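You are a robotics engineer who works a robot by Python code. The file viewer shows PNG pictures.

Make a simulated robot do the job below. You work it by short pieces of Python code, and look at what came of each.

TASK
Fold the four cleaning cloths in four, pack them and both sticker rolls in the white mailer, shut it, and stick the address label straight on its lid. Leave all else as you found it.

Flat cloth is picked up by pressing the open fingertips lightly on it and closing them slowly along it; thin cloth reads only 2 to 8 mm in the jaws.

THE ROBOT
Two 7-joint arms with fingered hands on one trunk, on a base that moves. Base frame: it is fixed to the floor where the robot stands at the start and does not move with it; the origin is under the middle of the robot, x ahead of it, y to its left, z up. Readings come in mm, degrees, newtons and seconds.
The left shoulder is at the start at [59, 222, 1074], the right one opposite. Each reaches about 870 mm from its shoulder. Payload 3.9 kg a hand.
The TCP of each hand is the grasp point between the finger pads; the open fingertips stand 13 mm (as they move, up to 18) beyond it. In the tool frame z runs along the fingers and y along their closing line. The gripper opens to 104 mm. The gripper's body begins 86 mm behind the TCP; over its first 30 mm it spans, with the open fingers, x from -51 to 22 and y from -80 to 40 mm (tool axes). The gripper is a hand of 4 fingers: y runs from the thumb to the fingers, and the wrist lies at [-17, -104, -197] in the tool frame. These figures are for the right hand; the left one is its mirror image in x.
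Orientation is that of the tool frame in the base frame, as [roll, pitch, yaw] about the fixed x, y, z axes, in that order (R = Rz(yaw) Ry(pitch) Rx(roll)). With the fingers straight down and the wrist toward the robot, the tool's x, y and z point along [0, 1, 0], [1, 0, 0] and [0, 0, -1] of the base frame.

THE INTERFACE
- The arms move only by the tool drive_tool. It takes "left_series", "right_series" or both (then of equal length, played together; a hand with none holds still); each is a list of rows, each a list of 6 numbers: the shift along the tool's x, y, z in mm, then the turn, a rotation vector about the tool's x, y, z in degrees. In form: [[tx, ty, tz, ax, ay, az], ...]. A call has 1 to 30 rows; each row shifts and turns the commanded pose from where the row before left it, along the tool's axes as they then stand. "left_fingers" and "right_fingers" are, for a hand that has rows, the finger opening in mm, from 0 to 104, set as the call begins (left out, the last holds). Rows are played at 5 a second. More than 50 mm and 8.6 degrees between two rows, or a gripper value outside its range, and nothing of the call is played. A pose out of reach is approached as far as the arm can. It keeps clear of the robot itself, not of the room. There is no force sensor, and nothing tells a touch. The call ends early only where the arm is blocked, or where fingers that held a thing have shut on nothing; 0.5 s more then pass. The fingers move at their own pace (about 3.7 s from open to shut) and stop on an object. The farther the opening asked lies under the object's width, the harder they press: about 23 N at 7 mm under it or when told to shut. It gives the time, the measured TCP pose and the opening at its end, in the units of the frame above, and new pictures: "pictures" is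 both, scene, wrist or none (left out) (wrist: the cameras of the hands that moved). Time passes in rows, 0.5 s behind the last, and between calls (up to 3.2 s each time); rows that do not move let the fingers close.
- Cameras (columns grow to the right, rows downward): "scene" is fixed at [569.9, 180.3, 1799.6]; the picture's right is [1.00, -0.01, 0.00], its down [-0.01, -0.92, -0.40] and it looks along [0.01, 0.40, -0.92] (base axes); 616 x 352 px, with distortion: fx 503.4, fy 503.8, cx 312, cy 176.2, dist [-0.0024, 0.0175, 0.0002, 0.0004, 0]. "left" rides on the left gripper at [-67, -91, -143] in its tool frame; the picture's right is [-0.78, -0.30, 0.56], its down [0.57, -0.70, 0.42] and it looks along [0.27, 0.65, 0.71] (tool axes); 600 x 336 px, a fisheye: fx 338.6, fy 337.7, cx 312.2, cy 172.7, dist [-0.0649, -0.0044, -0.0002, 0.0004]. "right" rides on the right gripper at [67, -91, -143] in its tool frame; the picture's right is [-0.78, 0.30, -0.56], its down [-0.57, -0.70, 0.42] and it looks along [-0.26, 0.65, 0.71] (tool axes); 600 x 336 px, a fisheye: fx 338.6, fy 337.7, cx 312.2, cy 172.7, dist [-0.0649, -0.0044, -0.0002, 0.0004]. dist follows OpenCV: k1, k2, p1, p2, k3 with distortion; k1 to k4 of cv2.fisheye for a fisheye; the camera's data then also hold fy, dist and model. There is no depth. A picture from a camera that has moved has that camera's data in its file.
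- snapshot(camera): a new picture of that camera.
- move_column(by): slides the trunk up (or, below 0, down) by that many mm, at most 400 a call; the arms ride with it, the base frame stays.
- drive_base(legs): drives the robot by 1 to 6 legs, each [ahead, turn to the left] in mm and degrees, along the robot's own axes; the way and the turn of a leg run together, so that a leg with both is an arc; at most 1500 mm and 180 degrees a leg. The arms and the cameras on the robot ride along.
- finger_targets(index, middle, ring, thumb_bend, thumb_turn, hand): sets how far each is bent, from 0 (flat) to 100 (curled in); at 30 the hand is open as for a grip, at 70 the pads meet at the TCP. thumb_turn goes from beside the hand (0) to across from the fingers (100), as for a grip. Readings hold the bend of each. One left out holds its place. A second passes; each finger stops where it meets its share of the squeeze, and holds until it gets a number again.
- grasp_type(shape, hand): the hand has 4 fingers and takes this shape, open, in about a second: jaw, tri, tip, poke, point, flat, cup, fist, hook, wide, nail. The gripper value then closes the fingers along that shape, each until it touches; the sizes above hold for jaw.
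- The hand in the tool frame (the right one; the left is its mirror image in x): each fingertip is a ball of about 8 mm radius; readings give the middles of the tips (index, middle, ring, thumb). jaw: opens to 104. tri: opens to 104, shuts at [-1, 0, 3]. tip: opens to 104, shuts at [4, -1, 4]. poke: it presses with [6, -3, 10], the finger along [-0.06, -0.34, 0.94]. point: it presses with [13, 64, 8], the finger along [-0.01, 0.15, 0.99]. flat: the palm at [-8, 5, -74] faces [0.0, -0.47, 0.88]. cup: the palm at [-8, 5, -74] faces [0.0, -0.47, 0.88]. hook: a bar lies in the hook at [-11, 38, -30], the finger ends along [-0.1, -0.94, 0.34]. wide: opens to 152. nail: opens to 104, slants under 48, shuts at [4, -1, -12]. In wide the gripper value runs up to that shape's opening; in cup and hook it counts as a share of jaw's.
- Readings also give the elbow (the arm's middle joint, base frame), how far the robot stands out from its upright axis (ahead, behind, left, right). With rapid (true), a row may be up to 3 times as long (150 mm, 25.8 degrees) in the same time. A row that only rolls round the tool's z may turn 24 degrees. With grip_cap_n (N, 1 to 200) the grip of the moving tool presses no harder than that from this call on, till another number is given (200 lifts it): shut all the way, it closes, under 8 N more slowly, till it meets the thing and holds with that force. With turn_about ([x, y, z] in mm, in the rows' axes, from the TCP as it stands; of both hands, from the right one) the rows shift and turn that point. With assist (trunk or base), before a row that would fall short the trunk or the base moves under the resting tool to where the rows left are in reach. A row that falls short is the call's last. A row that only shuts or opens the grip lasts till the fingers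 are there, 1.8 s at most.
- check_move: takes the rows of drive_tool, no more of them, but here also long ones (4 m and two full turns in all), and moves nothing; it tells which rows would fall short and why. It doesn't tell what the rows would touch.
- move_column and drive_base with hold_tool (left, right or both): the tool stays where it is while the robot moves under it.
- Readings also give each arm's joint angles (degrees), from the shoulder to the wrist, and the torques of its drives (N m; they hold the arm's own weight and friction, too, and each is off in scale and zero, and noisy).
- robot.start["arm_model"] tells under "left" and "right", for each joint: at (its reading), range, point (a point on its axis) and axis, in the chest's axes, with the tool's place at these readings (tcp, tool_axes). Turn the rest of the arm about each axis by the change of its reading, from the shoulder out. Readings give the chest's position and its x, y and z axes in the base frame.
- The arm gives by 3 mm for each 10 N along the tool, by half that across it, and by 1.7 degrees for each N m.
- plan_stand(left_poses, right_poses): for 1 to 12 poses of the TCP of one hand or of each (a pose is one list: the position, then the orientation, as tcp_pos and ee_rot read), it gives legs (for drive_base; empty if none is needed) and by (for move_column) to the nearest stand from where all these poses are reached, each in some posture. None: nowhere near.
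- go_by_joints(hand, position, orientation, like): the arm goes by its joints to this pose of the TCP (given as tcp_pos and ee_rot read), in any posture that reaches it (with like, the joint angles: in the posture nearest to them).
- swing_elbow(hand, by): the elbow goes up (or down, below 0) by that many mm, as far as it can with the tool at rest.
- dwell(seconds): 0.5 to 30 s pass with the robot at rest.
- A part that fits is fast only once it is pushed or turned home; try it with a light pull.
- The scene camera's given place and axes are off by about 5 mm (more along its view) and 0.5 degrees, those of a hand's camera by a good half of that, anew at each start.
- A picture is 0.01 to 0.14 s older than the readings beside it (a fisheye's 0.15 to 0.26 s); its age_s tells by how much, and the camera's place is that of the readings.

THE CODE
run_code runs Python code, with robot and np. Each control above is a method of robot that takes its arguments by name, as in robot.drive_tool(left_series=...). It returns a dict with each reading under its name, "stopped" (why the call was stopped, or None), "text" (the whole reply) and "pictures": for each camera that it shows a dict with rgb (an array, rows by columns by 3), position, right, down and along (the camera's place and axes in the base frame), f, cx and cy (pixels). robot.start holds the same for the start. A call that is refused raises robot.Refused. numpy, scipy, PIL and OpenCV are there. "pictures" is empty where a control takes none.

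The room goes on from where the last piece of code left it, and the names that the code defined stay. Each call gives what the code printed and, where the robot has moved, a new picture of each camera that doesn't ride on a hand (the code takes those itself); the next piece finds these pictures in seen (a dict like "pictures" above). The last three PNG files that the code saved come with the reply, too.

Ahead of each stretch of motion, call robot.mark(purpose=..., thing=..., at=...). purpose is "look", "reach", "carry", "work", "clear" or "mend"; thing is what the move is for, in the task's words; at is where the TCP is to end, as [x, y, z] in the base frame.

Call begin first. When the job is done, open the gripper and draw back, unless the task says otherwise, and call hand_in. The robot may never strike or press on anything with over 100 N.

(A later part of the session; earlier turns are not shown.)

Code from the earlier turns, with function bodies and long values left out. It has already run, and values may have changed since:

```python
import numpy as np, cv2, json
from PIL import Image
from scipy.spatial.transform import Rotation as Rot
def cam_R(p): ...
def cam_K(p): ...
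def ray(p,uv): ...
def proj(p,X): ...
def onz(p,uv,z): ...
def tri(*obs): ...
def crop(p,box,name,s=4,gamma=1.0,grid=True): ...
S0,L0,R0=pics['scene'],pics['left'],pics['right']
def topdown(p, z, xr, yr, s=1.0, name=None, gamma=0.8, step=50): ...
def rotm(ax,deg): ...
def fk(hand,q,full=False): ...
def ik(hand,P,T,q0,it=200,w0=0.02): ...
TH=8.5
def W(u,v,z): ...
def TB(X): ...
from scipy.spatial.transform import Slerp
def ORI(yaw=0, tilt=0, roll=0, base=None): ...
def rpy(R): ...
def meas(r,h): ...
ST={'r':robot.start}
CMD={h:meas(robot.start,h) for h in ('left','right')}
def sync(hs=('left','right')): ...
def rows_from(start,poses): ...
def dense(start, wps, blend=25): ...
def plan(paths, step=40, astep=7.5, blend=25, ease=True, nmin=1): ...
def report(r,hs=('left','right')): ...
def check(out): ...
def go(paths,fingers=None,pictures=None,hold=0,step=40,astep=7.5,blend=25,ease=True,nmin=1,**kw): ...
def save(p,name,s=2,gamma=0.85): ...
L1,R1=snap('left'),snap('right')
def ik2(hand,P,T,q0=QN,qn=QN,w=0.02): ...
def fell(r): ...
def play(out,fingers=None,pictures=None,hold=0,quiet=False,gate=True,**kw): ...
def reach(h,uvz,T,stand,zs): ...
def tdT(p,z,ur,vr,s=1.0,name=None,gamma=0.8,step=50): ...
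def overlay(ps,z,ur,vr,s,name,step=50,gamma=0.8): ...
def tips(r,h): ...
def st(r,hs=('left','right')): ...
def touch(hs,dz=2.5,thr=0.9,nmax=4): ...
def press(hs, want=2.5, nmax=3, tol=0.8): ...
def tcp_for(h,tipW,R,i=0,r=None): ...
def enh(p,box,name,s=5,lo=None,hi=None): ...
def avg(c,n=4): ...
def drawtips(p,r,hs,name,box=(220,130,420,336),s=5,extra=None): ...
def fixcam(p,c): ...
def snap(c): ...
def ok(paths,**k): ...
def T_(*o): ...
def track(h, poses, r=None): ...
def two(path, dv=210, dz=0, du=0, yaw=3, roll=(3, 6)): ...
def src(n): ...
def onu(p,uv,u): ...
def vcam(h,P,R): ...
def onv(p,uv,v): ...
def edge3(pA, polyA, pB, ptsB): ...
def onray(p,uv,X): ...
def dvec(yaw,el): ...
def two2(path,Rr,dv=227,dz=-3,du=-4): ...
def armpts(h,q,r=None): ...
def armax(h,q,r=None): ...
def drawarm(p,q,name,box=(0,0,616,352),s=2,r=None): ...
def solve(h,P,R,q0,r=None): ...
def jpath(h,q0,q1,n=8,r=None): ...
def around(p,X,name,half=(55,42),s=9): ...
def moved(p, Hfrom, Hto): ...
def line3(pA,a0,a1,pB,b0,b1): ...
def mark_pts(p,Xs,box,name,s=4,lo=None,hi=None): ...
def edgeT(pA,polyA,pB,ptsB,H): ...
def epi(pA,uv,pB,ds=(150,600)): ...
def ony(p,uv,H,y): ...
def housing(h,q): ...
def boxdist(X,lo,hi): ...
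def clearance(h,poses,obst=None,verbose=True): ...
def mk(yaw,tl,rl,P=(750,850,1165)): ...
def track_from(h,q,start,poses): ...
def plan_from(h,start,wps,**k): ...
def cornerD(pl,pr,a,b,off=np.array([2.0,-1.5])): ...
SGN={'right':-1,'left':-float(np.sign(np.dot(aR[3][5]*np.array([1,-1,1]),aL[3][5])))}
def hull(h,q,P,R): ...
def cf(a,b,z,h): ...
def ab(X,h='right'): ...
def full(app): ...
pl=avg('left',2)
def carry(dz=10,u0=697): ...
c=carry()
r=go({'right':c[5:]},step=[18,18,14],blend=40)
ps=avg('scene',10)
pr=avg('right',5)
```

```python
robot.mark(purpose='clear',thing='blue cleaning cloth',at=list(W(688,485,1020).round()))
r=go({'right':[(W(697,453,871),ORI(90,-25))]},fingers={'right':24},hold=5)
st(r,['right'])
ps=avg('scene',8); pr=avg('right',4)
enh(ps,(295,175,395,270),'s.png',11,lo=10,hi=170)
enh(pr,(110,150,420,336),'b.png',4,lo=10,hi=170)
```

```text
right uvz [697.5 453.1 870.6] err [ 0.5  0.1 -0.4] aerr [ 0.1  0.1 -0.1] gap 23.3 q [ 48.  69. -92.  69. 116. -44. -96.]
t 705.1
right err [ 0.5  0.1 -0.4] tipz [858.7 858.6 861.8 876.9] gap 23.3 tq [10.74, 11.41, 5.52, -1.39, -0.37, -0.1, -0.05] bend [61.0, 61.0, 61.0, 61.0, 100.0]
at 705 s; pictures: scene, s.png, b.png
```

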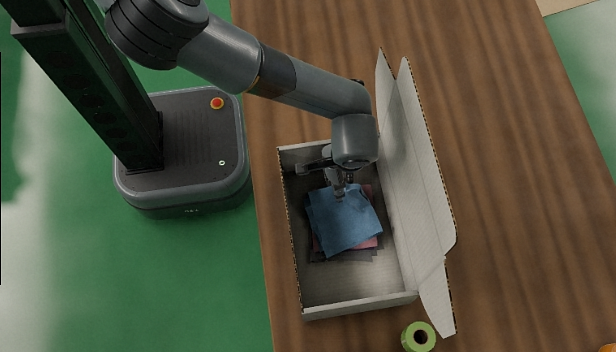

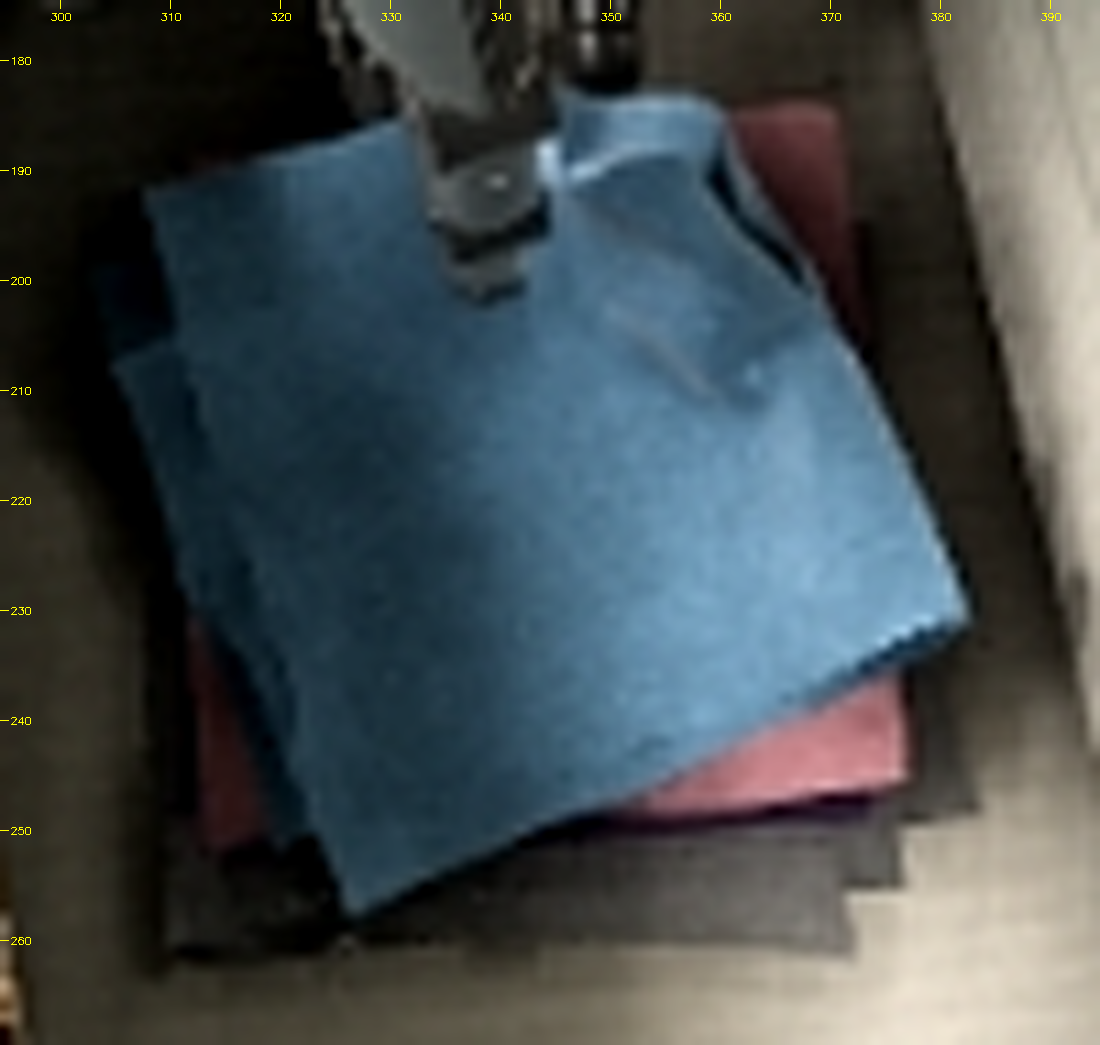

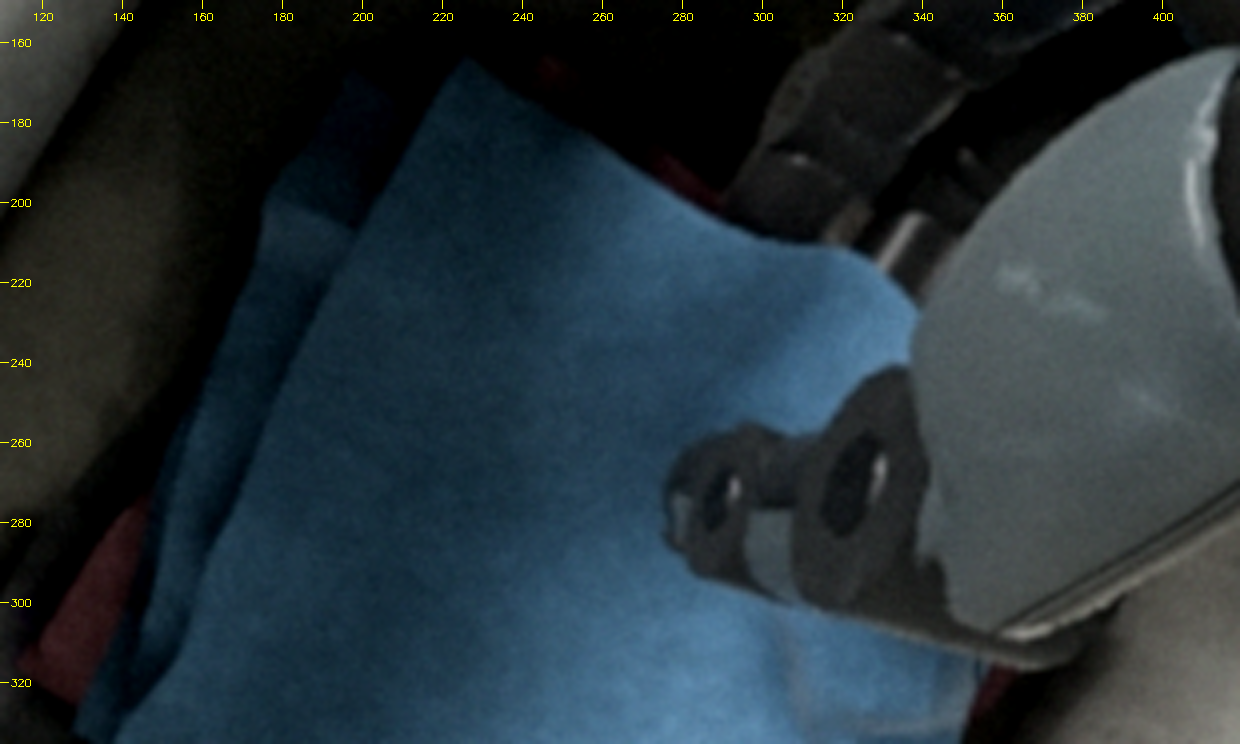

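```python
pp={'right':[(W(697,466,880),ORI(90,-23)),(W(696,470,900),ORI(90,-22)),(W(692,466,948),ORI(89,-22))]}
print(ok(pp)); o=plan(pp,step=[8,14,24],blend=8); clearance('right',o['right'])
pp2={'right':[(W(697,463,881),ORI(90,-23)),(W(696,466,902),ORI(90,-21)),(W(692,462,948),ORI(89,-22))]}
print(ok(pp2)); o2=plan(pp2,step=[8,14,24],blend=8); clearance('right',o2['right'])
for n,p in (('S0',S0),('L0',L0),('R0',R0),('L1',L1),('R1',R1)): print(n,TB(p['position']).round(),TB(p['along']).round(2))
Image.fromarray(np.vstack([np.hstack([L0['rgb'],R0['rgb']]),np.hstack([L1['rgb'],R1['rgb']])])).resize((1800,1008),Image.BICUBIC).save('w.png')
crop(S0,(0,0,616,352),'s.png',2)
```

```text
ok
right {'lid': (23, 0, 10), 'dustL': (28, 0, 10), 'dustR': (177, 0, 4), 'front': (71, 0, 15), 'wallL': (-4, 3, 16), 'wallR': (197, 0, 21), 'table': (32, 0, 19)} end q [ 54.  82. -92.  86. 117. -47. -91.   0.   0.]
ok
right {'lid': (23, 3, 10), 'dustL': (28, 0, 10), 'dustR': (176, 3, 4), 'front': (71, 0, 15), 'wallL': (1, 3, 17), 'wallR': (196, 0, 21), 'table': (33, 0, 19)} end q [ 53.  82. -92.  85. 117. -47. -92.   0.   0.]
S0 [ 590.   94. 1800.] [ 0.1  0.4 -0.9]
L0 [ 307.  401. 1180.] [ 0.7  0.2 -0.7]
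R0 [ 426.  100. 1189.] [ 0.6 -0.4 -0.7]
L1 [ 309.  309. 1382.] [ 0.7  0.2 -0.7]
R1 [ 378.   17. 1385.] [ 0.7 -0.4 -0.7]
at 705 s; pictures: scene, w.png, s.png
```

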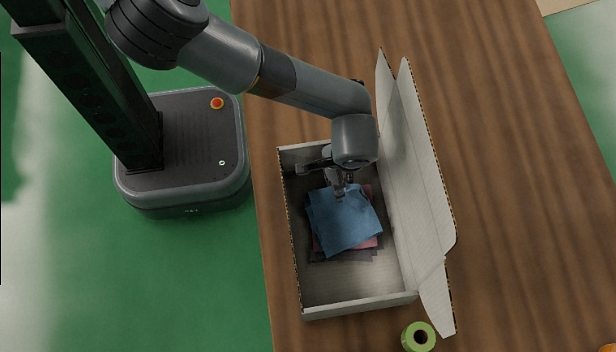

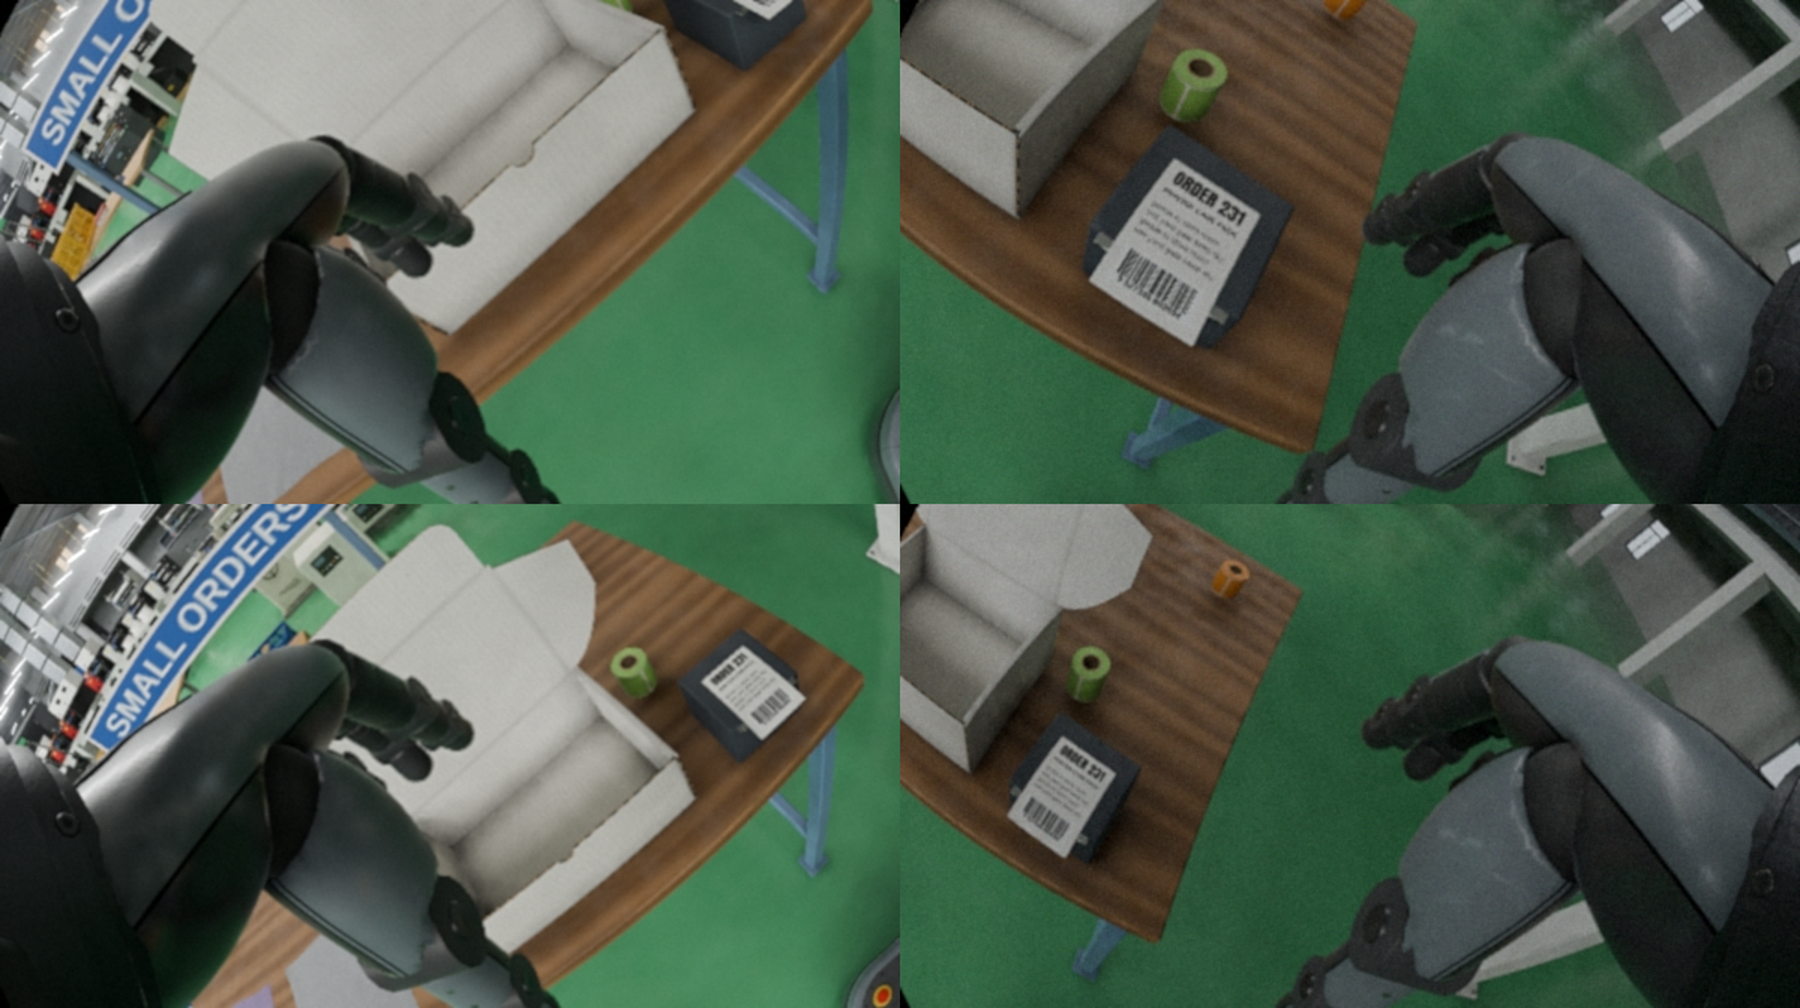

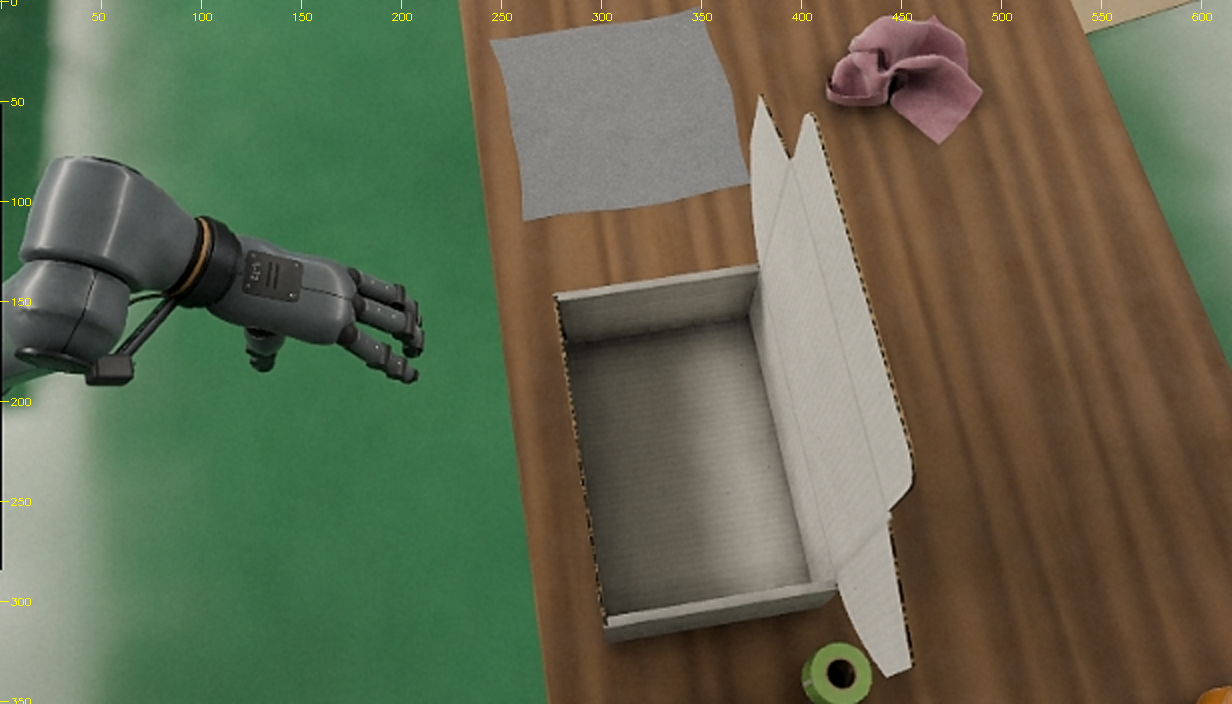

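```python
crop(R0,(100,20,290,250),'a.png',5,0.8)
crop(R1,(40,0,280,250),'b.png',5,0.8)
crop(L1,(300,0,560,190),'c.png',5,0.8)
```

```text
at 705 s; pictures: a.png, b.png, c.png
```

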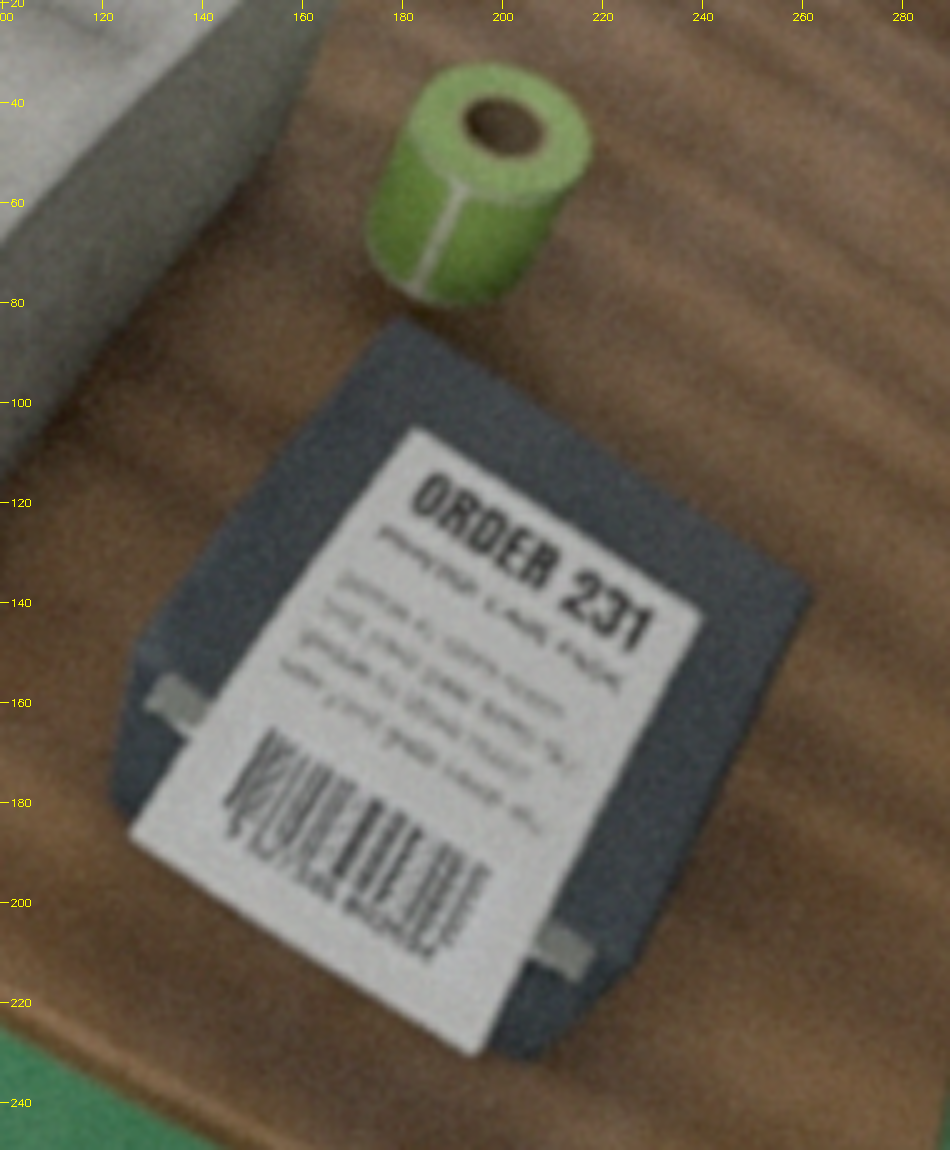

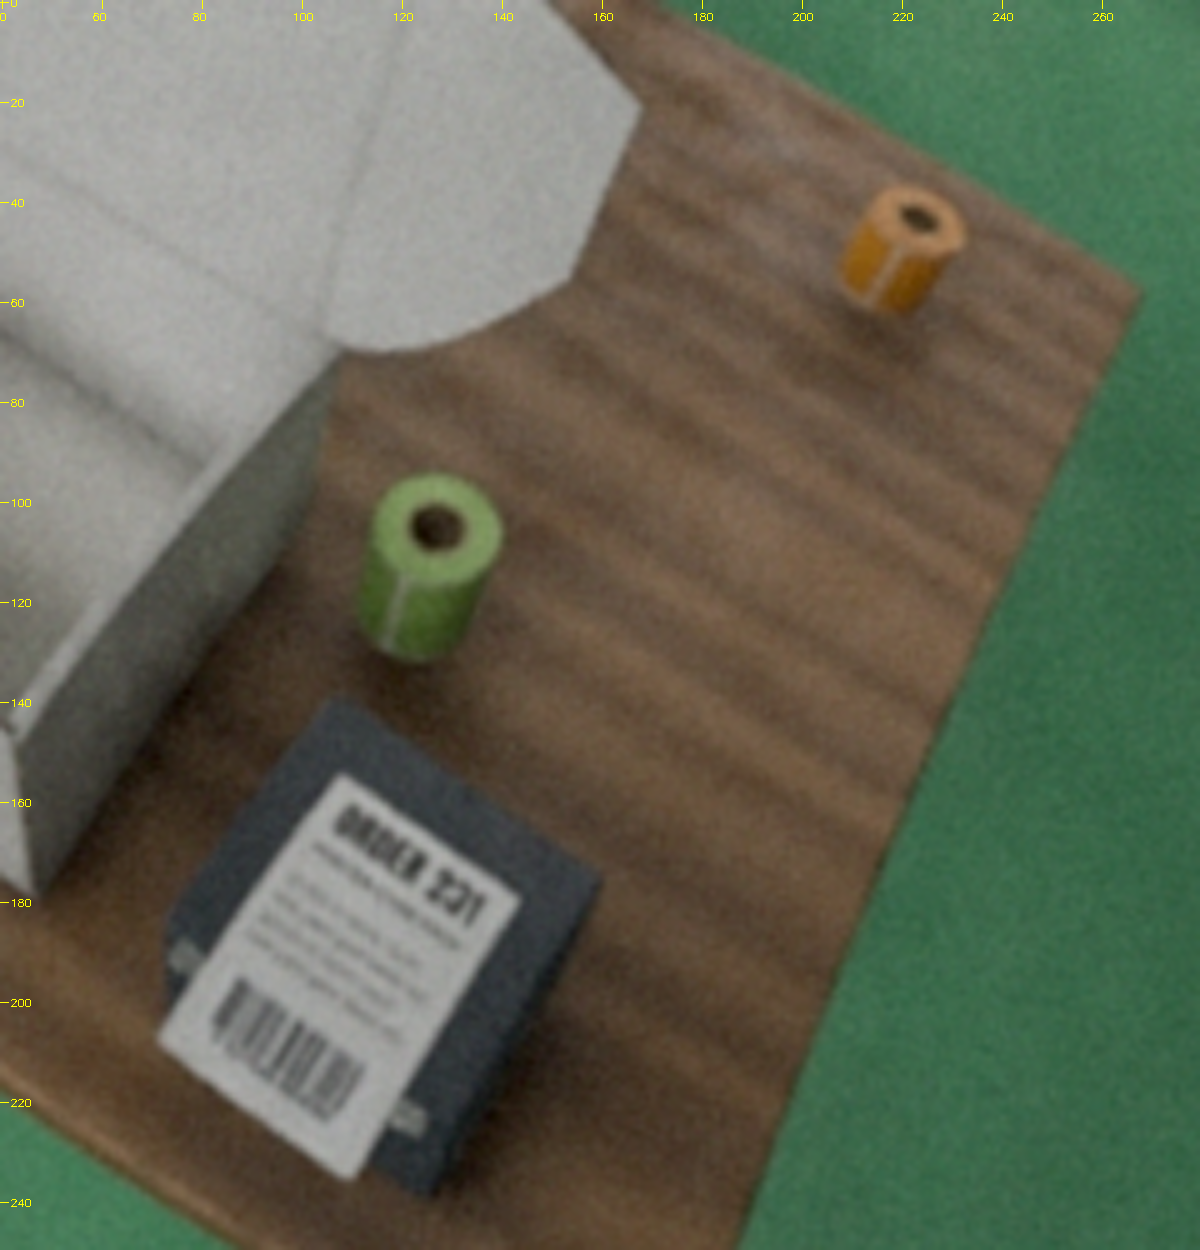

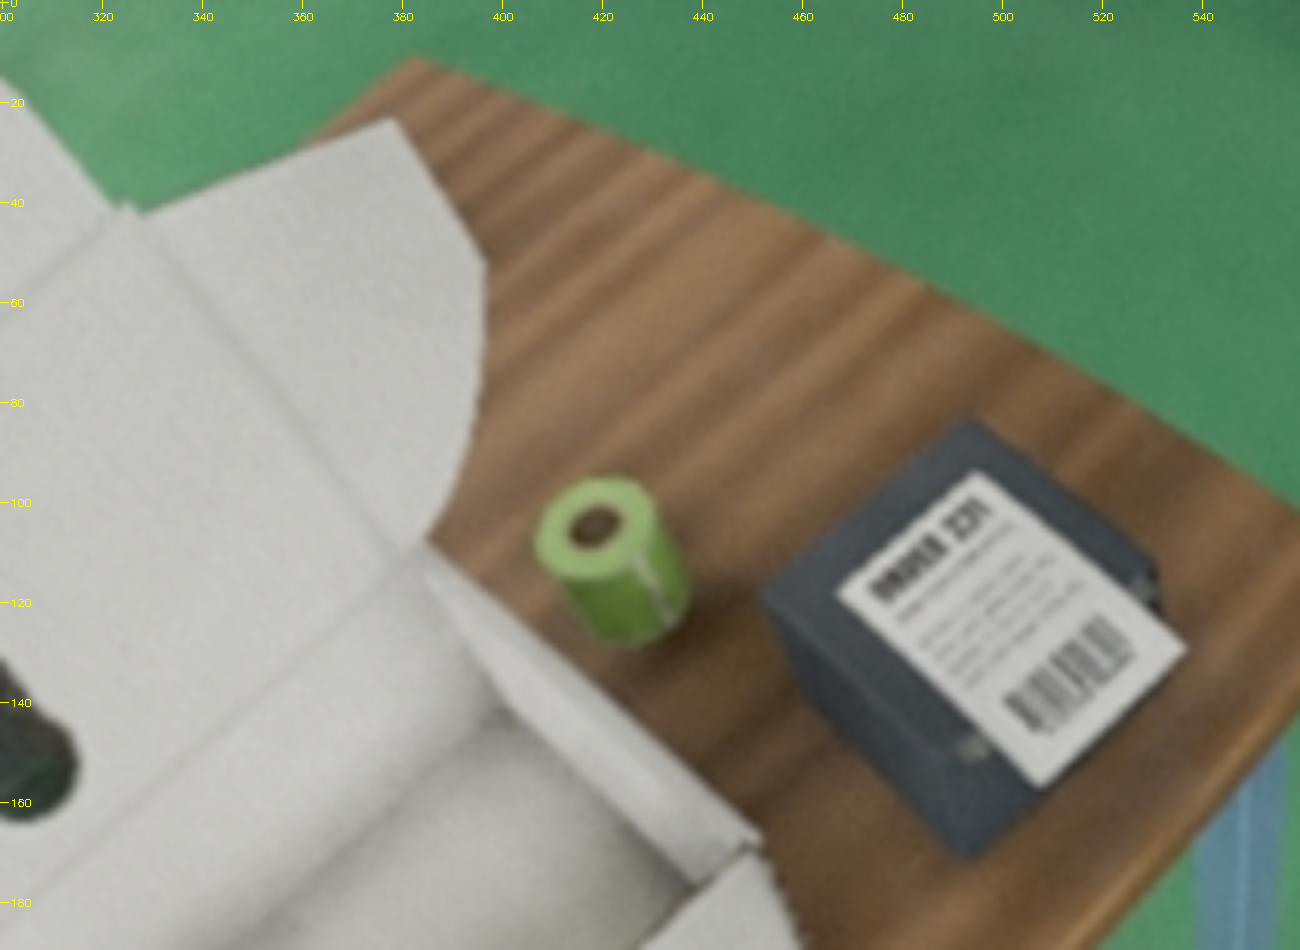

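```python
def TT(name,*o):
    X,e=tri(*o); print(name,TB(X).round(1),np.abs(e).max().round(1)); return TB(X)
lab={}
lab['FL']=TT('label far-left',(R0,(182,104.5)),(R1,(107.5,153.5)),(L1,(466.5,118)))
lab['FR']=TT('label far-right',(R0,(240.5,143)),(R1,(144,179.5)),(L1,(494.5,93.5)))
lab['NL']=TT('label near-left',(R0,(125.3,186)),(R1,(71,208)),(L1,(507.3,157)))
lab['NR']=TT('label near-right',(R0,(194.5,231.3)),(R1,(109.5,236)),(L1,(537,129)))
TT('disp far-left',(R0,(179.5,82.5)),(R1,(106.5,138)),(L1,(451,118)))
TT('disp far-right',(R0,(262,138)),(R1,(160,175.5)),(L1,(493,83)))
TT('disp near-left top',(R0,(126.5,149)),(R1,(72.5,183)),(L1,(487,152)))
TT('disp near-right top',(R0,(227,211)),(L1,(531,113)))
TT('disp near-left foot',(R0,(121,178)),(L1,(493,172)))
TT('metal left',(R0,(131,157.5)),(R1,(75,190)),(L1,(493,149.5)))
TT('metal right',(R0,(216,212)),(R1,(123,224)),(L1,(528,115.5)))
TT('green top',(R0,(200,45)),(R1,(126.7,104.6)),(L1,(418.3,104.6)))
TT('green top + scene',(R0,(200,45)),(R1,(126.7,104.6)),(L1,(418.3,104.6)),(S0,(420,336.7)))
TT('flap tip',(R1,(167.5,20.5)),(L1,(378,22.5)))
TT('flap 2',(R1,(153.5,55)),(L1,(396.5,52)))
TT('flap root',(R1,(108,69.5)),(L1,(384.5,107.5)))
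for q in [(108,69.5),(120,69.5),(132,67),(143,62),(153.5,55),(167.5,20.5)]: print(onu(R1,q,799).round())
for q in [(384.5,107.5),(391,96),(395,80),(396.5,52),(378,22.5),(327.5,42),(324,40),(322,41)]: print('L',onu(L1,q,799).round())
print('orange top',[TB(onz(R1,(222.7,43),z)).round() for z in (865,873,881)])
print('green width',[TB(onz(R0,q,880)).round() for q in [(181.5,42),(218,50),(200,45)]])
```

```text
label far-left [662.9 128.6 904.6] 2.5
label far-right [657.1  50.6 902.7] 2.6
label near-left [548.1 137.3 903. ] 2.1
label near-right [540.1  61.2 905.1] 2.9
disp far-left [689.9 146.3 902.6] 2.0
disp far-right [681.1  29.2 898.9] 2.1
disp near-left top [583.1 154.6 903.9] 3.2
disp near-right top [578.2  35.6 893.3] 1.0
disp near-left foot [582.6 154.9 836.1] 2.0
metal left [575.5 145.  906.7] 2.5
metal right [569.2  49.4 904.7] 4.4
green top [793.  158.9 880.2] 2.3
green top + scene [792.3 158.6 880.9] 2.2
flap tip [ 790.6  140.2 1097.6] 0.4
flap 2 [ 793.4  140.4 1022.8] 0.4
flap root [794.8 221.9 939.3] 1.0
[[799. 224. 932.]]
[[799. 198. 948.]]
[[799. 174. 968.]]
[[799. 156. 992.]]
[[ 799.  142. 1017.]]
[[ 799.  143. 1091.]]
L [[799. 222. 938.]]
L [[799. 197. 949.]]
L [[799. 172. 972.]]
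L [[ 799.  139. 1020.]]
L [[ 799.  138. 1093.]]
L [[ 799.  230. 1128.]]
L [[ 799.  233. 1135.]]
L [[ 799.  236. 1136.]]
orange top [array([[1159.,   70.,  865.]]), array([[1147.,   70.,  873.]]), array([[1135.,   69.,  881.]])]
green width [array([[775., 182., 880.]]), array([[797., 132., 880.]]), array([[788., 158., 880.]])]
at 705 s; pictures: none, as the robot has not moved
```

```python
def intool(p,q,H,x):
    o=np.array(p['position']); d=np.array(ray(p,q)).ravel()[:3] if np.array(ray(p,q)).size==3 else None
    ol=(o-H[0])@H[1]; dl=d@H[1]; t=(x-ol[0])/dl[0]; return (ol+t*dl).round()
H=(W(736.8,860.9,867.2),ORI(100.3,0.5,0))
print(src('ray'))
for n,q,x in [('idx knuckle',(863,58),15),('idx DIP',(903,180),12),('idx tip',(950,240),11),('mid knuckle',(832,60),-11),('mid DIP',(850,182),-11),('mid tip',(897,228),-11),('thumb MCP',(1026,48),5),('thumb IP',(1040,120),5),('thumb tip',(1037,168),0),('thumb base',(985,0),0)]:
    print(n,intool(pl,(q[0]/2,q[1]/2),H,x))
H2=(W(734.3,860.8,835.9),ORI(101.5,0.5,0))
for n,q,x in [('idx knuckle',(456,66),15),('idx DIP',(493,106),12),('idx j3',(506,126),12),('idx tip',(510,135),8),('mid knuckle',(437,65),-11),('mid DIP',(466,116),-11),('thumb MCP',(521,66),5),('thumb IP',(520,103),5),('thumb tip',(512,112),0),('thumb up',(503,30),0),('back',(428,30),-5)]:
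    print('shut',n,intool(pl,q,H2,x))
```

```text
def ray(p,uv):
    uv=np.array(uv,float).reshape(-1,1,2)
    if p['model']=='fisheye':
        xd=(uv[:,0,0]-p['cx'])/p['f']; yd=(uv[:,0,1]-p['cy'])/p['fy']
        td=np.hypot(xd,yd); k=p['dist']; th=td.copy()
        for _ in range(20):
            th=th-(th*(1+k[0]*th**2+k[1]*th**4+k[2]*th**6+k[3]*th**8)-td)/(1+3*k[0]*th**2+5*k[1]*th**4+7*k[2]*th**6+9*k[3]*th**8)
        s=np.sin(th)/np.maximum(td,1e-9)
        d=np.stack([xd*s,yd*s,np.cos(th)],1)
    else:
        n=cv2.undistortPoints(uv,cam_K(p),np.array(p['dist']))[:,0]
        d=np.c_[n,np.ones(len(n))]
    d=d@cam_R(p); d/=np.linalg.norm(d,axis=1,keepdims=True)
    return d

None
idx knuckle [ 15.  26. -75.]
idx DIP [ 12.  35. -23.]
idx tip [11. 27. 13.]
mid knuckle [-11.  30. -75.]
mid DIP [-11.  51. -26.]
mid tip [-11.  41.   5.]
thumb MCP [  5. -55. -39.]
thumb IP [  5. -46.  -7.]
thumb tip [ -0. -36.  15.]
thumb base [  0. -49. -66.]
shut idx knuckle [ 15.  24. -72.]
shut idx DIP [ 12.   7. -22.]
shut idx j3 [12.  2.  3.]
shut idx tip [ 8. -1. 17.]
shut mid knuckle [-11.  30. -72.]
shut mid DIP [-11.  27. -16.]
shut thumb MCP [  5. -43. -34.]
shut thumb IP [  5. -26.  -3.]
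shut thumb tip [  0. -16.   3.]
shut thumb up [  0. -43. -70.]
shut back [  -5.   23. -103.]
at 705 s; pictures: none, as the robot has not moved
```

```python
def handpts(h,g):
    t=g/2+8; sg=1 if h=='right' else -1; p=[]
    for x in (12,-11,-35):
        pip=np.array([x,20+0.72*t,-30.]); kn=np.array([x,28,-82.]); tip=np.array([x*(0.75+0.25*t/60),t,3.])
        p+=[(*kn,14),(*((kn+pip)/2),11),(*pip,11),(*((pip+tip)/2),10),(*tip,9)]
    p+=[(0,-45,-78,19),(0,-(40+.33*t),-45,13),(0,-(20+.68*t),-18,11),(0,-t,2,9)]
    for x in (7,-34):
        p+=[(x,18,-103,17),(x,-5,-118,17),(x*0.6-4,-35,-130,20)]
    p+=[(0,-55,-105,20),(-14,-62,-150,36),(-17,-104,-197,42),(67,-91,-143,24),(40,-95,-165,14)]
    p=np.array(p,float); p[:,0]*=sg; return p
from matplotlib.path import Path as MPath
```

```text
Traceback (most recent call last):
  File "code328", line 11, in <module>
    from matplotlib.path import Path as MPath
ModuleNotFoundError: No module named 'matplotlib'
at 705 s; pictures: none, as the robot has not moved
```

```python
from scipy.spatial import cKDTree
FLAP=np.array([(228,932),(222,935),(198,948),(173,970),(156,992),(139,1020),(138,1096),(230,1130)],np.float32)
def flapcloud(side,ang=0,u0=796):
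    g=[(v,z) for v in np.arange(136,232,3) for z in np.arange(930,1133,3) if cv2.pointPolygonTest(FLAP,(float(v),float(z)),True)>-1.5]
    g=np.array(g); d=230-g[:,0]; a=np.radians(ang)
    v=230-d*np.cos(a); u=u0-d*np.sin(a)
    if side=='L': v=755-v
    return np.c_[u,v,g[:,1]]
OB2={'lid':((794,226,823),(802,530,1215)),'front':((590,217,823),(597,537,926)),'wallL':((590,528,823),(800,537,926)),'wallR':((590,217,823),(800,227,926)),
     'table':((527,-68,700),(1280,1362,823)),'disp':((576,27,823),(692,157,904)),'label':((540,50,900),(580,138,906))}
CL={'flapR':cKDTree(flapcloud('R')),'flapL':cKDTree(flapcloud('L'))}
def bd(X,lo,hi): return np.linalg.norm(np.maximum(np.maximum(np.array(lo)-X,X-np.array(hi)),0),axis=-1)
def cyl(X,c,z0,z1,rad=27.5):
    dr=np.maximum(np.linalg.norm(X[:,:2]-c,axis=1)-rad,0); dz=np.maximum(np.maximum(z0-X[:,2],X[:,2]-z1),0); return np.hypot(dr,dz)
def hclear(h,P,R,g,ob=None,cl=None,cyls=(),extra=None):
    ob=OB2 if ob is None else ob; cl=CL if cl is None else cl
    hp=handpts(h,g); X=TB(P+hp[:,:3]@R.T); rad=hp[:,3]
    if extra is not None: X=np.vstack([X,extra[:,:3]]); rad=np.r_[rad,extra[:,3]]
    out={}
    for n,(lo,hi) in ob.items(): d=bd(X,lo,hi)-rad; out[n]=(round(d.min()),int(d.argmin()))
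    for n,t in cl.items(): d=t.query(X)[0]-rad-2; out[n]=(round(d.min()),int(d.argmin()))
    for i,c in enumerate(cyls): d=cyl(X,np.array(c[:2]),c[2],c[3])-rad; out['cyl%d'%i]=(round(d.min()),int(d.argmin()))
    return out
res=[]
for yaw in range(-90,121,15):
    row=[]
    for roll in (-30,-20,-10,0,10,20,30):
        o=hclear('right',W(792,158,866),ORI(yaw,0,roll),70); k=min(o,key=lambda n:o[n][0]); row.append('%4d %-6s'%(o[k][0],k))
    print('%4d'%yaw,' '.join(row))
```

```text
-90   -1 wallR   -14 flapR   -35 lid     -23 lid     -13 lid     -20 lid      -9 lid   
 -75  -12 wallR   -29 lid     -30 lid     -17 flapR   -18 lid     -12 lid      -1 wallR 
 -60  -31 lid     -36 lid     -20 flapR   -21 lid     -12 lid       7 wallR    10 wallR 
 -45  -35 lid     -19 lid     -22 lid     -16 flapR     0 flapR    18 wallR    15 table 
 -30  -20 lid     -14 flapR   -14 flapR   -14 flapR    -1 flapR    18 flapR    15 table 
 -15  -17 flapR   -16 flapR   -17 flapR   -12 flapR    -2 flapR    16 flapR    15 table 
   0  -10 flapR   -10 flapR   -10 flapR   -10 flapR    -3 flapR    15 flapR    15 table 
  15  -17 flapR   -16 flapR   -12 flapR    -8 flapR    -4 flapR    14 flapR    15 table 
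  30  -18 flapR   -12 flapR   -17 flapR   -11 flapR    -5 flapR    13 flapR    15 table 
  45  -12 flapR   -12 flapR   -12 flapR   -15 flapR    -6 flapR    13 flapR    15 table 
  60  -13 flapR   -17 flapR    -9 flapR   -18 flapR    -6 flapR     7 wallR     8 wallR 
  75   -9 flapR   -16 flapR    -9 flapR   -13 flapR    -8 flapR    -1 wallR     3 wallR 
  90   -3 wallR   -14 flapR    -9 flapR    -8 flapR   -12 flapR    -3 wallR    -3 wallR 
 105   -5 wallR    -9 flapR   -12 flapR   -10 flapR   -17 flapR    -9 flapR    -7 wallR 
 120   -4 wallR    -8 flapR   -18 flapR   -11 wallR   -15 flapR   -10 wallR   -10 wallR
at 705 s; pictures: none, as the robot has not moved
```

```python
OB3=dict(OB2); OB3['stack']=((630,335,823),(778,480,858))
def best_place(rolls,cyls=(),g=66,us=range(640,766,10),vs=(275,283,290),tilts=(0,),yaws=range(-120,121,10)):
    out=[]
    for u in us:
        b=(-99,)
        for v in vs:
            if any(np.hypot(u-c[0],v-c[1])<60 for c in cyls): continue
            for yaw in yaws:
                for ro in rolls:
                    for ti in tilts:
                        o=hclear('right',W(u,v,870),ORI(yaw,ti,ro),g,OB3,cyls=cyls); k=min(o,key=lambda n:o[n][0])
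                        if o[k][0]>b[0]: b=(o[k][0],k,u,v,yaw,ti,ro)
        print(b)
best_place((20,))
print(); best_place((12,))
print(); best_place((-25,-15,0,10))
```

```text
(-1, 'front', 640, 290, 40, 0, 20)
(3, 'wallR', 650, 290, 40, 0, 20)
(6, 'wallR', 660, 290, 30, 0, 20)
(6, 'wallR', 670, 290, 30, 0, 20)
(6, 'wallR', 680, 290, 30, 0, 20)
(6, 'wallR', 690, 290, 30, 0, 20)
(6, 'wallR', 700, 290, 30, 0, 20)
(6, 'wallR', 710, 290, 30, 0, 20)
(3, 'stack', 720, 290, -110, 0, 20)
(2, 'stack', 730, 290, -100, 0, 20)
(2, 'wallR', 740, 290, -90, 0, 20)
(2, 'wallR', 750, 290, -90, 0, 20)
(-4, 'lid', 760, 290, -90, 0, 20)

(3, 'front', 640, 290, 50, 0, 12)
(5, 'front', 650, 290, 40, 0, 12)
(8, 'front', 660, 283, 30, 0, 12)
(13, 'front', 670, 290, 20, 0, 12)
(14, 'stack', 680, 290, 20, 0, 12)
(14, 'stack', 690, 290, 20, 0, 12)
(14, 'stack', 700, 290, 20, 0, 12)
(13, 'lid', 710, 290, 20, 0, 12)
(7, 'lid', 720, 290, 10, 0, 12)
(3, 'lid', 730, 290, 0, 0, 12)
(-4, 'wallR', 740, 290, -80, 0, 12)
(-4, 'wallR', 750, 290, -80, 0, 12)
(-8, 'wallR', 760, 290, -70, 0, 12)

(2, 'wallR', 640, 290, -90, 0, -25)
(4, 'wallR', 650, 290, -40, 0, -25)
(9, 'front', 660, 283, 40, 0, 0)
(14, 'front', 670, 283, 30, 0, 0)
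(20, 'front', 680, 283, 20, 0, 0)
(23, 'front', 690, 275, 20, 0, -25)
(24, 'front', 700, 275, 20, 0, -25)
(23, 'lid', 710, 290, 0, 0, -25)
(13, 'lid', 720, 283, 0, 0, -25)
(5, 'lid', 730, 275, 50, 0, -25)
(-1, 'wallR', 740, 283, 70, 0, -25)
(-3, 'stack', 750, 290, 80, 0, -25)
(-5, 'lid', 760, 290, 90, 0, -25)
at 705 s; pictures: none, as the robot has not moved
```

```python
OB3['stack']=((630,340,823),(778,480,852))
for first in [(660,287),(715,290),(725,290)]:
    print('first',first)
    best_place((-30,-20,-10,0,10,20),cyls=[(*first,825,883)],g=64,us=([725,735,745,755] if first[0]<700 else [640,648,656,664]),vs=(275,283,290),tilts=(-20,-10,0,10,20),yaws=range(-100,111,10))
```

```text
first (660, 287)
(10, 'wallR', 725, 283, 60, -10, -20)
(7, 'wallR', 735, 283, 70, -10, -30)
(7, 'wallR', 745, 283, 90, -20, -10)
(5, 'wallR', 755, 283, 100, -20, -20)
first (715, 290)
(8, 'stack', 640, 290, -70, 10, -30)
(8, 'wallR', 648, 283, -90, 20, -10)
(3, 'wallR', 656, 275, 110, -20, 20)
(-99,)
first (725, 290)
(8, 'stack', 640, 283, 70, -20, 0)
(8, 'wallR', 648, 283, -90, 20, -10)
(8, 'wallR', 656, 283, -90, 20, -10)
(8, 'wallR', 664, 283, -100, 20, 10)
at 705 s; pictures: none, as the robot has not moved
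```

```python
print('rack foot',TB(onz(R0,(417,305),0)).round(),TB(onz(R1,(385,327),0)).round())
print('table leg',TB(onz(R0,(157,300),0)).round(),TB(onz(R1,(123,307),0)).round(),TB(onz(L1,(543,238),0)).round())
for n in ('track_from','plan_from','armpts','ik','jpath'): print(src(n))
print(ST['r']['robot x, y, heading'],TB(ST['r']['chest position']))
```

```text
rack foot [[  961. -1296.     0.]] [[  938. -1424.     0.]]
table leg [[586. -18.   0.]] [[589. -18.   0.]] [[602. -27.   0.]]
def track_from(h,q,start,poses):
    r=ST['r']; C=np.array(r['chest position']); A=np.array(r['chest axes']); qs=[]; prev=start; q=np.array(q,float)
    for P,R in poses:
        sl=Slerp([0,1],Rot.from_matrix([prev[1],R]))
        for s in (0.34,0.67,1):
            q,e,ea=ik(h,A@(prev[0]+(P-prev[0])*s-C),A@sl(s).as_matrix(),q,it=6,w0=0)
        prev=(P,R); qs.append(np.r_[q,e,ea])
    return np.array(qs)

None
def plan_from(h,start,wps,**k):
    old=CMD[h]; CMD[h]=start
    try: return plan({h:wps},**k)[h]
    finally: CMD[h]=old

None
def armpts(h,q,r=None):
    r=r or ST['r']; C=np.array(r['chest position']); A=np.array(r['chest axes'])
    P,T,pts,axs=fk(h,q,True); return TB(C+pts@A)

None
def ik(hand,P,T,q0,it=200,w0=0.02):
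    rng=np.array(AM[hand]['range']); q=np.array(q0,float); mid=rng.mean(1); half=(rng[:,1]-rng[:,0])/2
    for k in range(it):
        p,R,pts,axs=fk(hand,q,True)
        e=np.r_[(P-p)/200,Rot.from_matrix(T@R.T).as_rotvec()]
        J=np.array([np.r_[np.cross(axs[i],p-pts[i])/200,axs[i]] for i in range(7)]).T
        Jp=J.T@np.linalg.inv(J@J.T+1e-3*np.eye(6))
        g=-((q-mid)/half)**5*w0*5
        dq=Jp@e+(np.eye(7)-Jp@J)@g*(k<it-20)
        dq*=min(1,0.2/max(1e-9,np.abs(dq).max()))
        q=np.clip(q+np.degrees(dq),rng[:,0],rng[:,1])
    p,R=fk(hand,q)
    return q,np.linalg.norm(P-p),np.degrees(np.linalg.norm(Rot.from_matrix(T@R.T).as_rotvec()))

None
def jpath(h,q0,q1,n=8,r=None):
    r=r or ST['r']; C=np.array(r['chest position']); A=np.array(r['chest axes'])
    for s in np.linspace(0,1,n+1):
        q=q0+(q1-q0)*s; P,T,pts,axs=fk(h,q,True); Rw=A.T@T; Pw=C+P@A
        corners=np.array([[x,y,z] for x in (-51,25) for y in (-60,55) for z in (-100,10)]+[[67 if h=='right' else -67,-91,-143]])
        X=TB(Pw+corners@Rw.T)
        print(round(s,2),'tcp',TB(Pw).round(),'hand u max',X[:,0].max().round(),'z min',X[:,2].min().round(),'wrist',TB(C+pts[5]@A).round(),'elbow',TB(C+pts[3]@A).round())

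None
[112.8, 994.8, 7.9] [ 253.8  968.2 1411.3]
at 705 s; pictures: none, as the robot has not moved
```

```python
def virt(ub,vb,zc,head=0):
    return {'chest position':W(ub,vb,zc),'chest axes':rotm([0,0,1],TH+head).T}
def armhull(h,q,vr=None):
    vr=vr or ST['r']; C=np.array(vr['chest position']); A=np.array(vr['chest axes'])
    P,T,pts,axs=fk(h,q,True); a=TB(C+pts@A); j6=TB(np.array(axs)[5]@A)*SGN[h]
    p=[(*(a[5]+s*j6),37) for s in (90,60,30,0,-30)]
    p+=[(*(a[3]+(a[5]+75*j6-a[3])*s),48) for s in np.linspace(0,1,8)]
    p+=[(*(a[1]+(a[3]-a[1])*s),58) for s in (0.5,0.75,1)]
    return np.array(p),a
def sim(h,q,start,wps,vr=None,g=60,ob=None,cl=None,cyls=(),held=None,verbose=True,**k):
    vr=vr or ST['r']; C=np.array(vr['chest position']); A=np.array(vr['chest axes'])
    k.setdefault('step',25); poses=plan_from(h,start,wps,**k); q=np.array(q,float); prev=start; best={}; qs=[]; emax=0
    for i,(P,R) in enumerate(poses):
        sl=Slerp([0,1],Rot.from_matrix([prev[1],R]))
        for s in (0.34,0.67,1): q,e,ea=ik(h,A@(prev[0]+(P-prev[0])*s-C),A@sl(s).as_matrix(),q,it=6,w0=0)
        emax=max(emax,e); prev=(P,R); qs.append(q.copy())
        ex,a=armhull(h,q,vr)
        if held is not None: ex=np.vstack([ex,np.c_[TB(P+held[:,:3]@R.T),held[:,3]]])
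        for n,(d,j) in hclear(h,P,R,g,ob,cl,cyls,ex).items():
            if n not in best or d<best[n][0]: best[n]=(d,i,j)
    if verbose: print(h,len(poses),'rows; err',round(emax,1),'q',q.round(),'elbow',a[3].round(),'|J6|min',np.abs(np.array(qs)[:,5]).min().round(),{n:v for n,v in best.items() if v[0]<40})
    return q,poses[-1],np.array(qs)
print(len(handpts('right',60)))
q0=np.array(ST['r']['right_joint angles'])
ret=[(W(697,461,884),ORI(90,-24)),(W(695,461,910),ORI(90,-22)),(W(692,459,948),ORI(89,-22)),(W(686,485,1020),ORI(78,-22,8)),(W(660,620,1050),ORI(45,-18,10)),(W(620,770,1070),ORI(10,-5,18))]
q1,H1,qs=sim('right',q0,CMD['right'],ret,g=24); print(qs[::3].round())
```

```text
30
right 20 rows; err 0.0 q [ 42. 102. -93. 143.   6. -24.  98.] elbow [ 365.  460. 1460.] |J6|min 20.0 {'lid': (25, 0, 42), 'wallL': (7, 0, 1), 'table': (38, 0, 4), 'flapL': (26, 0, 42)}
[[ 49.  71. -93.  72. 116. -44. -95.]
 [ 54.  83. -92.  85. 117. -48. -92.]
 [ 61.  89. -92.  93. 117. -56. -72.]
 [ 64.  94. -94. 107. 114. -48. -46.]
 [ 65.  99. -96. 122. 102. -38. -15.]
 [ 61. 104. -99. 136.  73. -24.  25.]
 [ 44. 103. -94. 143.  14. -22.  90.]]
at 705 s; pictures: none, as the robot has not moved
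```

```python
for ti in (-25,-15,-8,0,10,20):
    for ro in (5,12,20,28):
        b=(-99,)
        for yaw in range(-60,61,10):
            o=hclear('right',W(792,158,868),ORI(yaw,ti,ro),68); k=min(o,key=lambda n:o[n][0])
            if o[k][0]>b[0]: b=(o[k][0],k,yaw)
        c=(-99,)
        for u in (645,655,665):
            for v in (278,285,292):
                for yaw in range(-120,121,10):
                    o=hclear('right',W(u,v,871),ORI(yaw,ti,ro),64,OB3,cyls=[(740,283,825,883)]); k=min(o,key=lambda n:o[n][0])
                    if o[k][0]>c[0]: c=(o[k][0],k,u,v,yaw)
        print(ti,ro,'pick',b,'place',c)
```

```text
-25 5 pick (-14, 'flapR', -60) place (7, 'stack', 645, 285, 60)
-25 12 pick (-3, 'flapR', 60) place (6, 'wallR', 645, 278, 70)
-25 20 pick (-4, 'flapR', 10) place (7, 'stack', 645, 285, 70)
-25 28 pick (-4, 'flapR', -30) place (5, 'lid', 645, 285, 80)
-15 5 pick (-12, 'lid', -60) place (8, 'cyl0', 645, 285, 60)
-15 12 pick (0, 'flapR', -30) place (5, 'front', 645, 278, 120)
-15 20 pick (12, 'table', -30) place (5, 'wallR', 645, 285, 90)
-15 28 pick (8, 'table', -60) place (4, 'stack', 645, 292, 70)
-8 5 pick (-9, 'flapR', -40) place (5, 'cyl0', 645, 292, 50)
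-8 12 pick (1, 'flapR', -40) place (6, 'stack', 645, 292, 60)
-8 20 pick (16, 'table', -40) place (4, 'wallR', 645, 292, 60)
-8 28 pick (12, 'wallR', -60) place (2, 'wallR', 645, 292, 80)
0 5 pick (-9, 'flapR', -50) place (5, 'wallR', 655, 292, -90)
0 12 pick (3, 'flapR', -50) place (5, 'front', 665, 292, -100)
0 20 pick (18, 'flapR', -40) place (-1, 'wallR', 645, 292, 90)
0 28 pick (18, 'table', -40) place (-1, 'wallR', 645, 292, 90)
10 5 pick (-7, 'flapR', -50) place (6, 'stack', 665, 292, -110)
10 12 pick (4, 'flapR', -50) place (5, 'stack', 665, 292, -100)
10 20 pick (18, 'flapR', -40) place (2, 'front', 665, 285, -90)
10 28 pick (26, 'table', 0) place (-5, 'wallR', 665, 292, -70)
20 5 pick (5, 'flapR', 50) place (9, 'front', 655, 285, -90)
20 12 pick (8, 'flapR', -30) place (9, 'front', 665, 285, -100)
20 20 pick (18, 'disp', 0) place (3, 'front', 665, 285, -90)
20 28 pick (20, 'table', 10) place (-6, 'front', 665, 278, -120)
at 705 s; pictures: none, as the robot has not moved
```

```python
ret=[(W(697,461,884),ORI(90,-24)),(W(695,461,910),ORI(90,-22)),(W(692,459,948),ORI(89,-22)),(W(686,485,1020),ORI(80,-22,6)),(W(665,600,1035),ORI(55,-18,10)),(W(634,725,1010),ORI(25,-3,18))]
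q1,H1,qs=sim('right',q0,CMD['right'],ret,g=24); print(qs[::3].round())
ql0=np.array(ST['r']['left_joint angles'])
lpark=[(W(605,1130,975),ORI(5,12,-7)),(W(614,1298,1010),ORI(0,0,-10))]
ql1,HL1,qs=sim('left',ql0,CMD['left'],lpark,g=18)
def shiftH(H,d): return (H[0]+W(*d),H[1])
V1=virt(300,350,1411); d1=(300-253.8,350-968.2,0)
H1v=shiftH(H1,d1); print(TB(H1v[0]))
Rg=ORI(15,0,22)
gp=[(W(760,85,955),Rg),(W(795,105,890),Rg),(W(792,158,867),Rg)]
q2,H2,qs=sim('right',q1,H1v,gp,V1,g=80)
ax=Rg.T@np.array([0,0,1.]); held=np.array([[*(ax*s),29] for s in (-14,)])
gc=[(W(792,140,885),Rg),(W(770,115,935),Rg),(W(720,130,990),Rg),(W(680,210,1000),ORI(22,0,20)),(W(661,290,985),ORI(30,0,17)),(W(661,288,869),ORI(30,0,15))]
q3,H3,qs=sim('right',q2,H2,gc,V1,g=56,ob=OB3,held=held); print(qs[::3].round())
```

```text
right 18 rows; err 0.0 q [ 30.  96. -82. 130.  30.  -9.  60.] elbow [ 371.  457. 1429.] |J6|min 9.0 {'lid': (25, 0, 42), 'wallL': (7, 0, 1), 'table': (38, 0, 4), 'flapL': (26, 0, 42)}
[[  49.   71.  -93.   72.  116.  -44.  -95.]
 [  54.   83.  -92.   85.  117.  -48.  -92.]
 [  61.   89.  -92.   95.  116.  -54.  -74.]
 [  63.   93.  -93.  107.  114.  -48.  -50.]
 [  63.   96.  -96.  119.  107.  -36.  -26.]
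 [  57.   98. -101.  130.   78.  -14.   14.]]
left 14 rows; err 0.0 q [ -6. 108. -56. 124. -45. -16. 148.] elbow [ 343. 1473. 1475.] |J6|min 16.0 {}
[ 680.2  106.8 1010. ]
right 11 rows; err 0.0 q [ 22.  58. -72.  91.  25.  -9.  64.] elbow [ 475.  -97. 1255.] |J6|min 3.0 {'table': (20, 10, 14), 'disp': (34, 5, 18), 'flapR': (18, 10, 20)}
right 19 rows; err 0.0 q [ 10.  51. -72. 107.  -1. -27.  63.] elbow [ 427.  -77. 1211.] |J6|min 8.0 {'front': (12, 17, 16), 'wallR': (9, 18, 15), 'table': (3, 18, 46), 'stack': (21, 18, 4), 'flapR': (4, 5, 2)}
[[ 23.  60. -72.  92.  26.  -8.  64.]
 [ 21.  74. -71. 106.  27.  -9.  67.]
 [  9.  83. -60. 122.  19. -14.  73.]
 [ 10.  79. -62. 130.  14. -23.  71.]
 [ 15.  68. -69. 130.  11. -34.  66.]
 [ 13.  58. -72. 120.   4. -32.  64.]
 [ 10.  51. -72. 107.  -1. -27.  63.]]
at 705 s; pictures: none, as the robot has not moved
```

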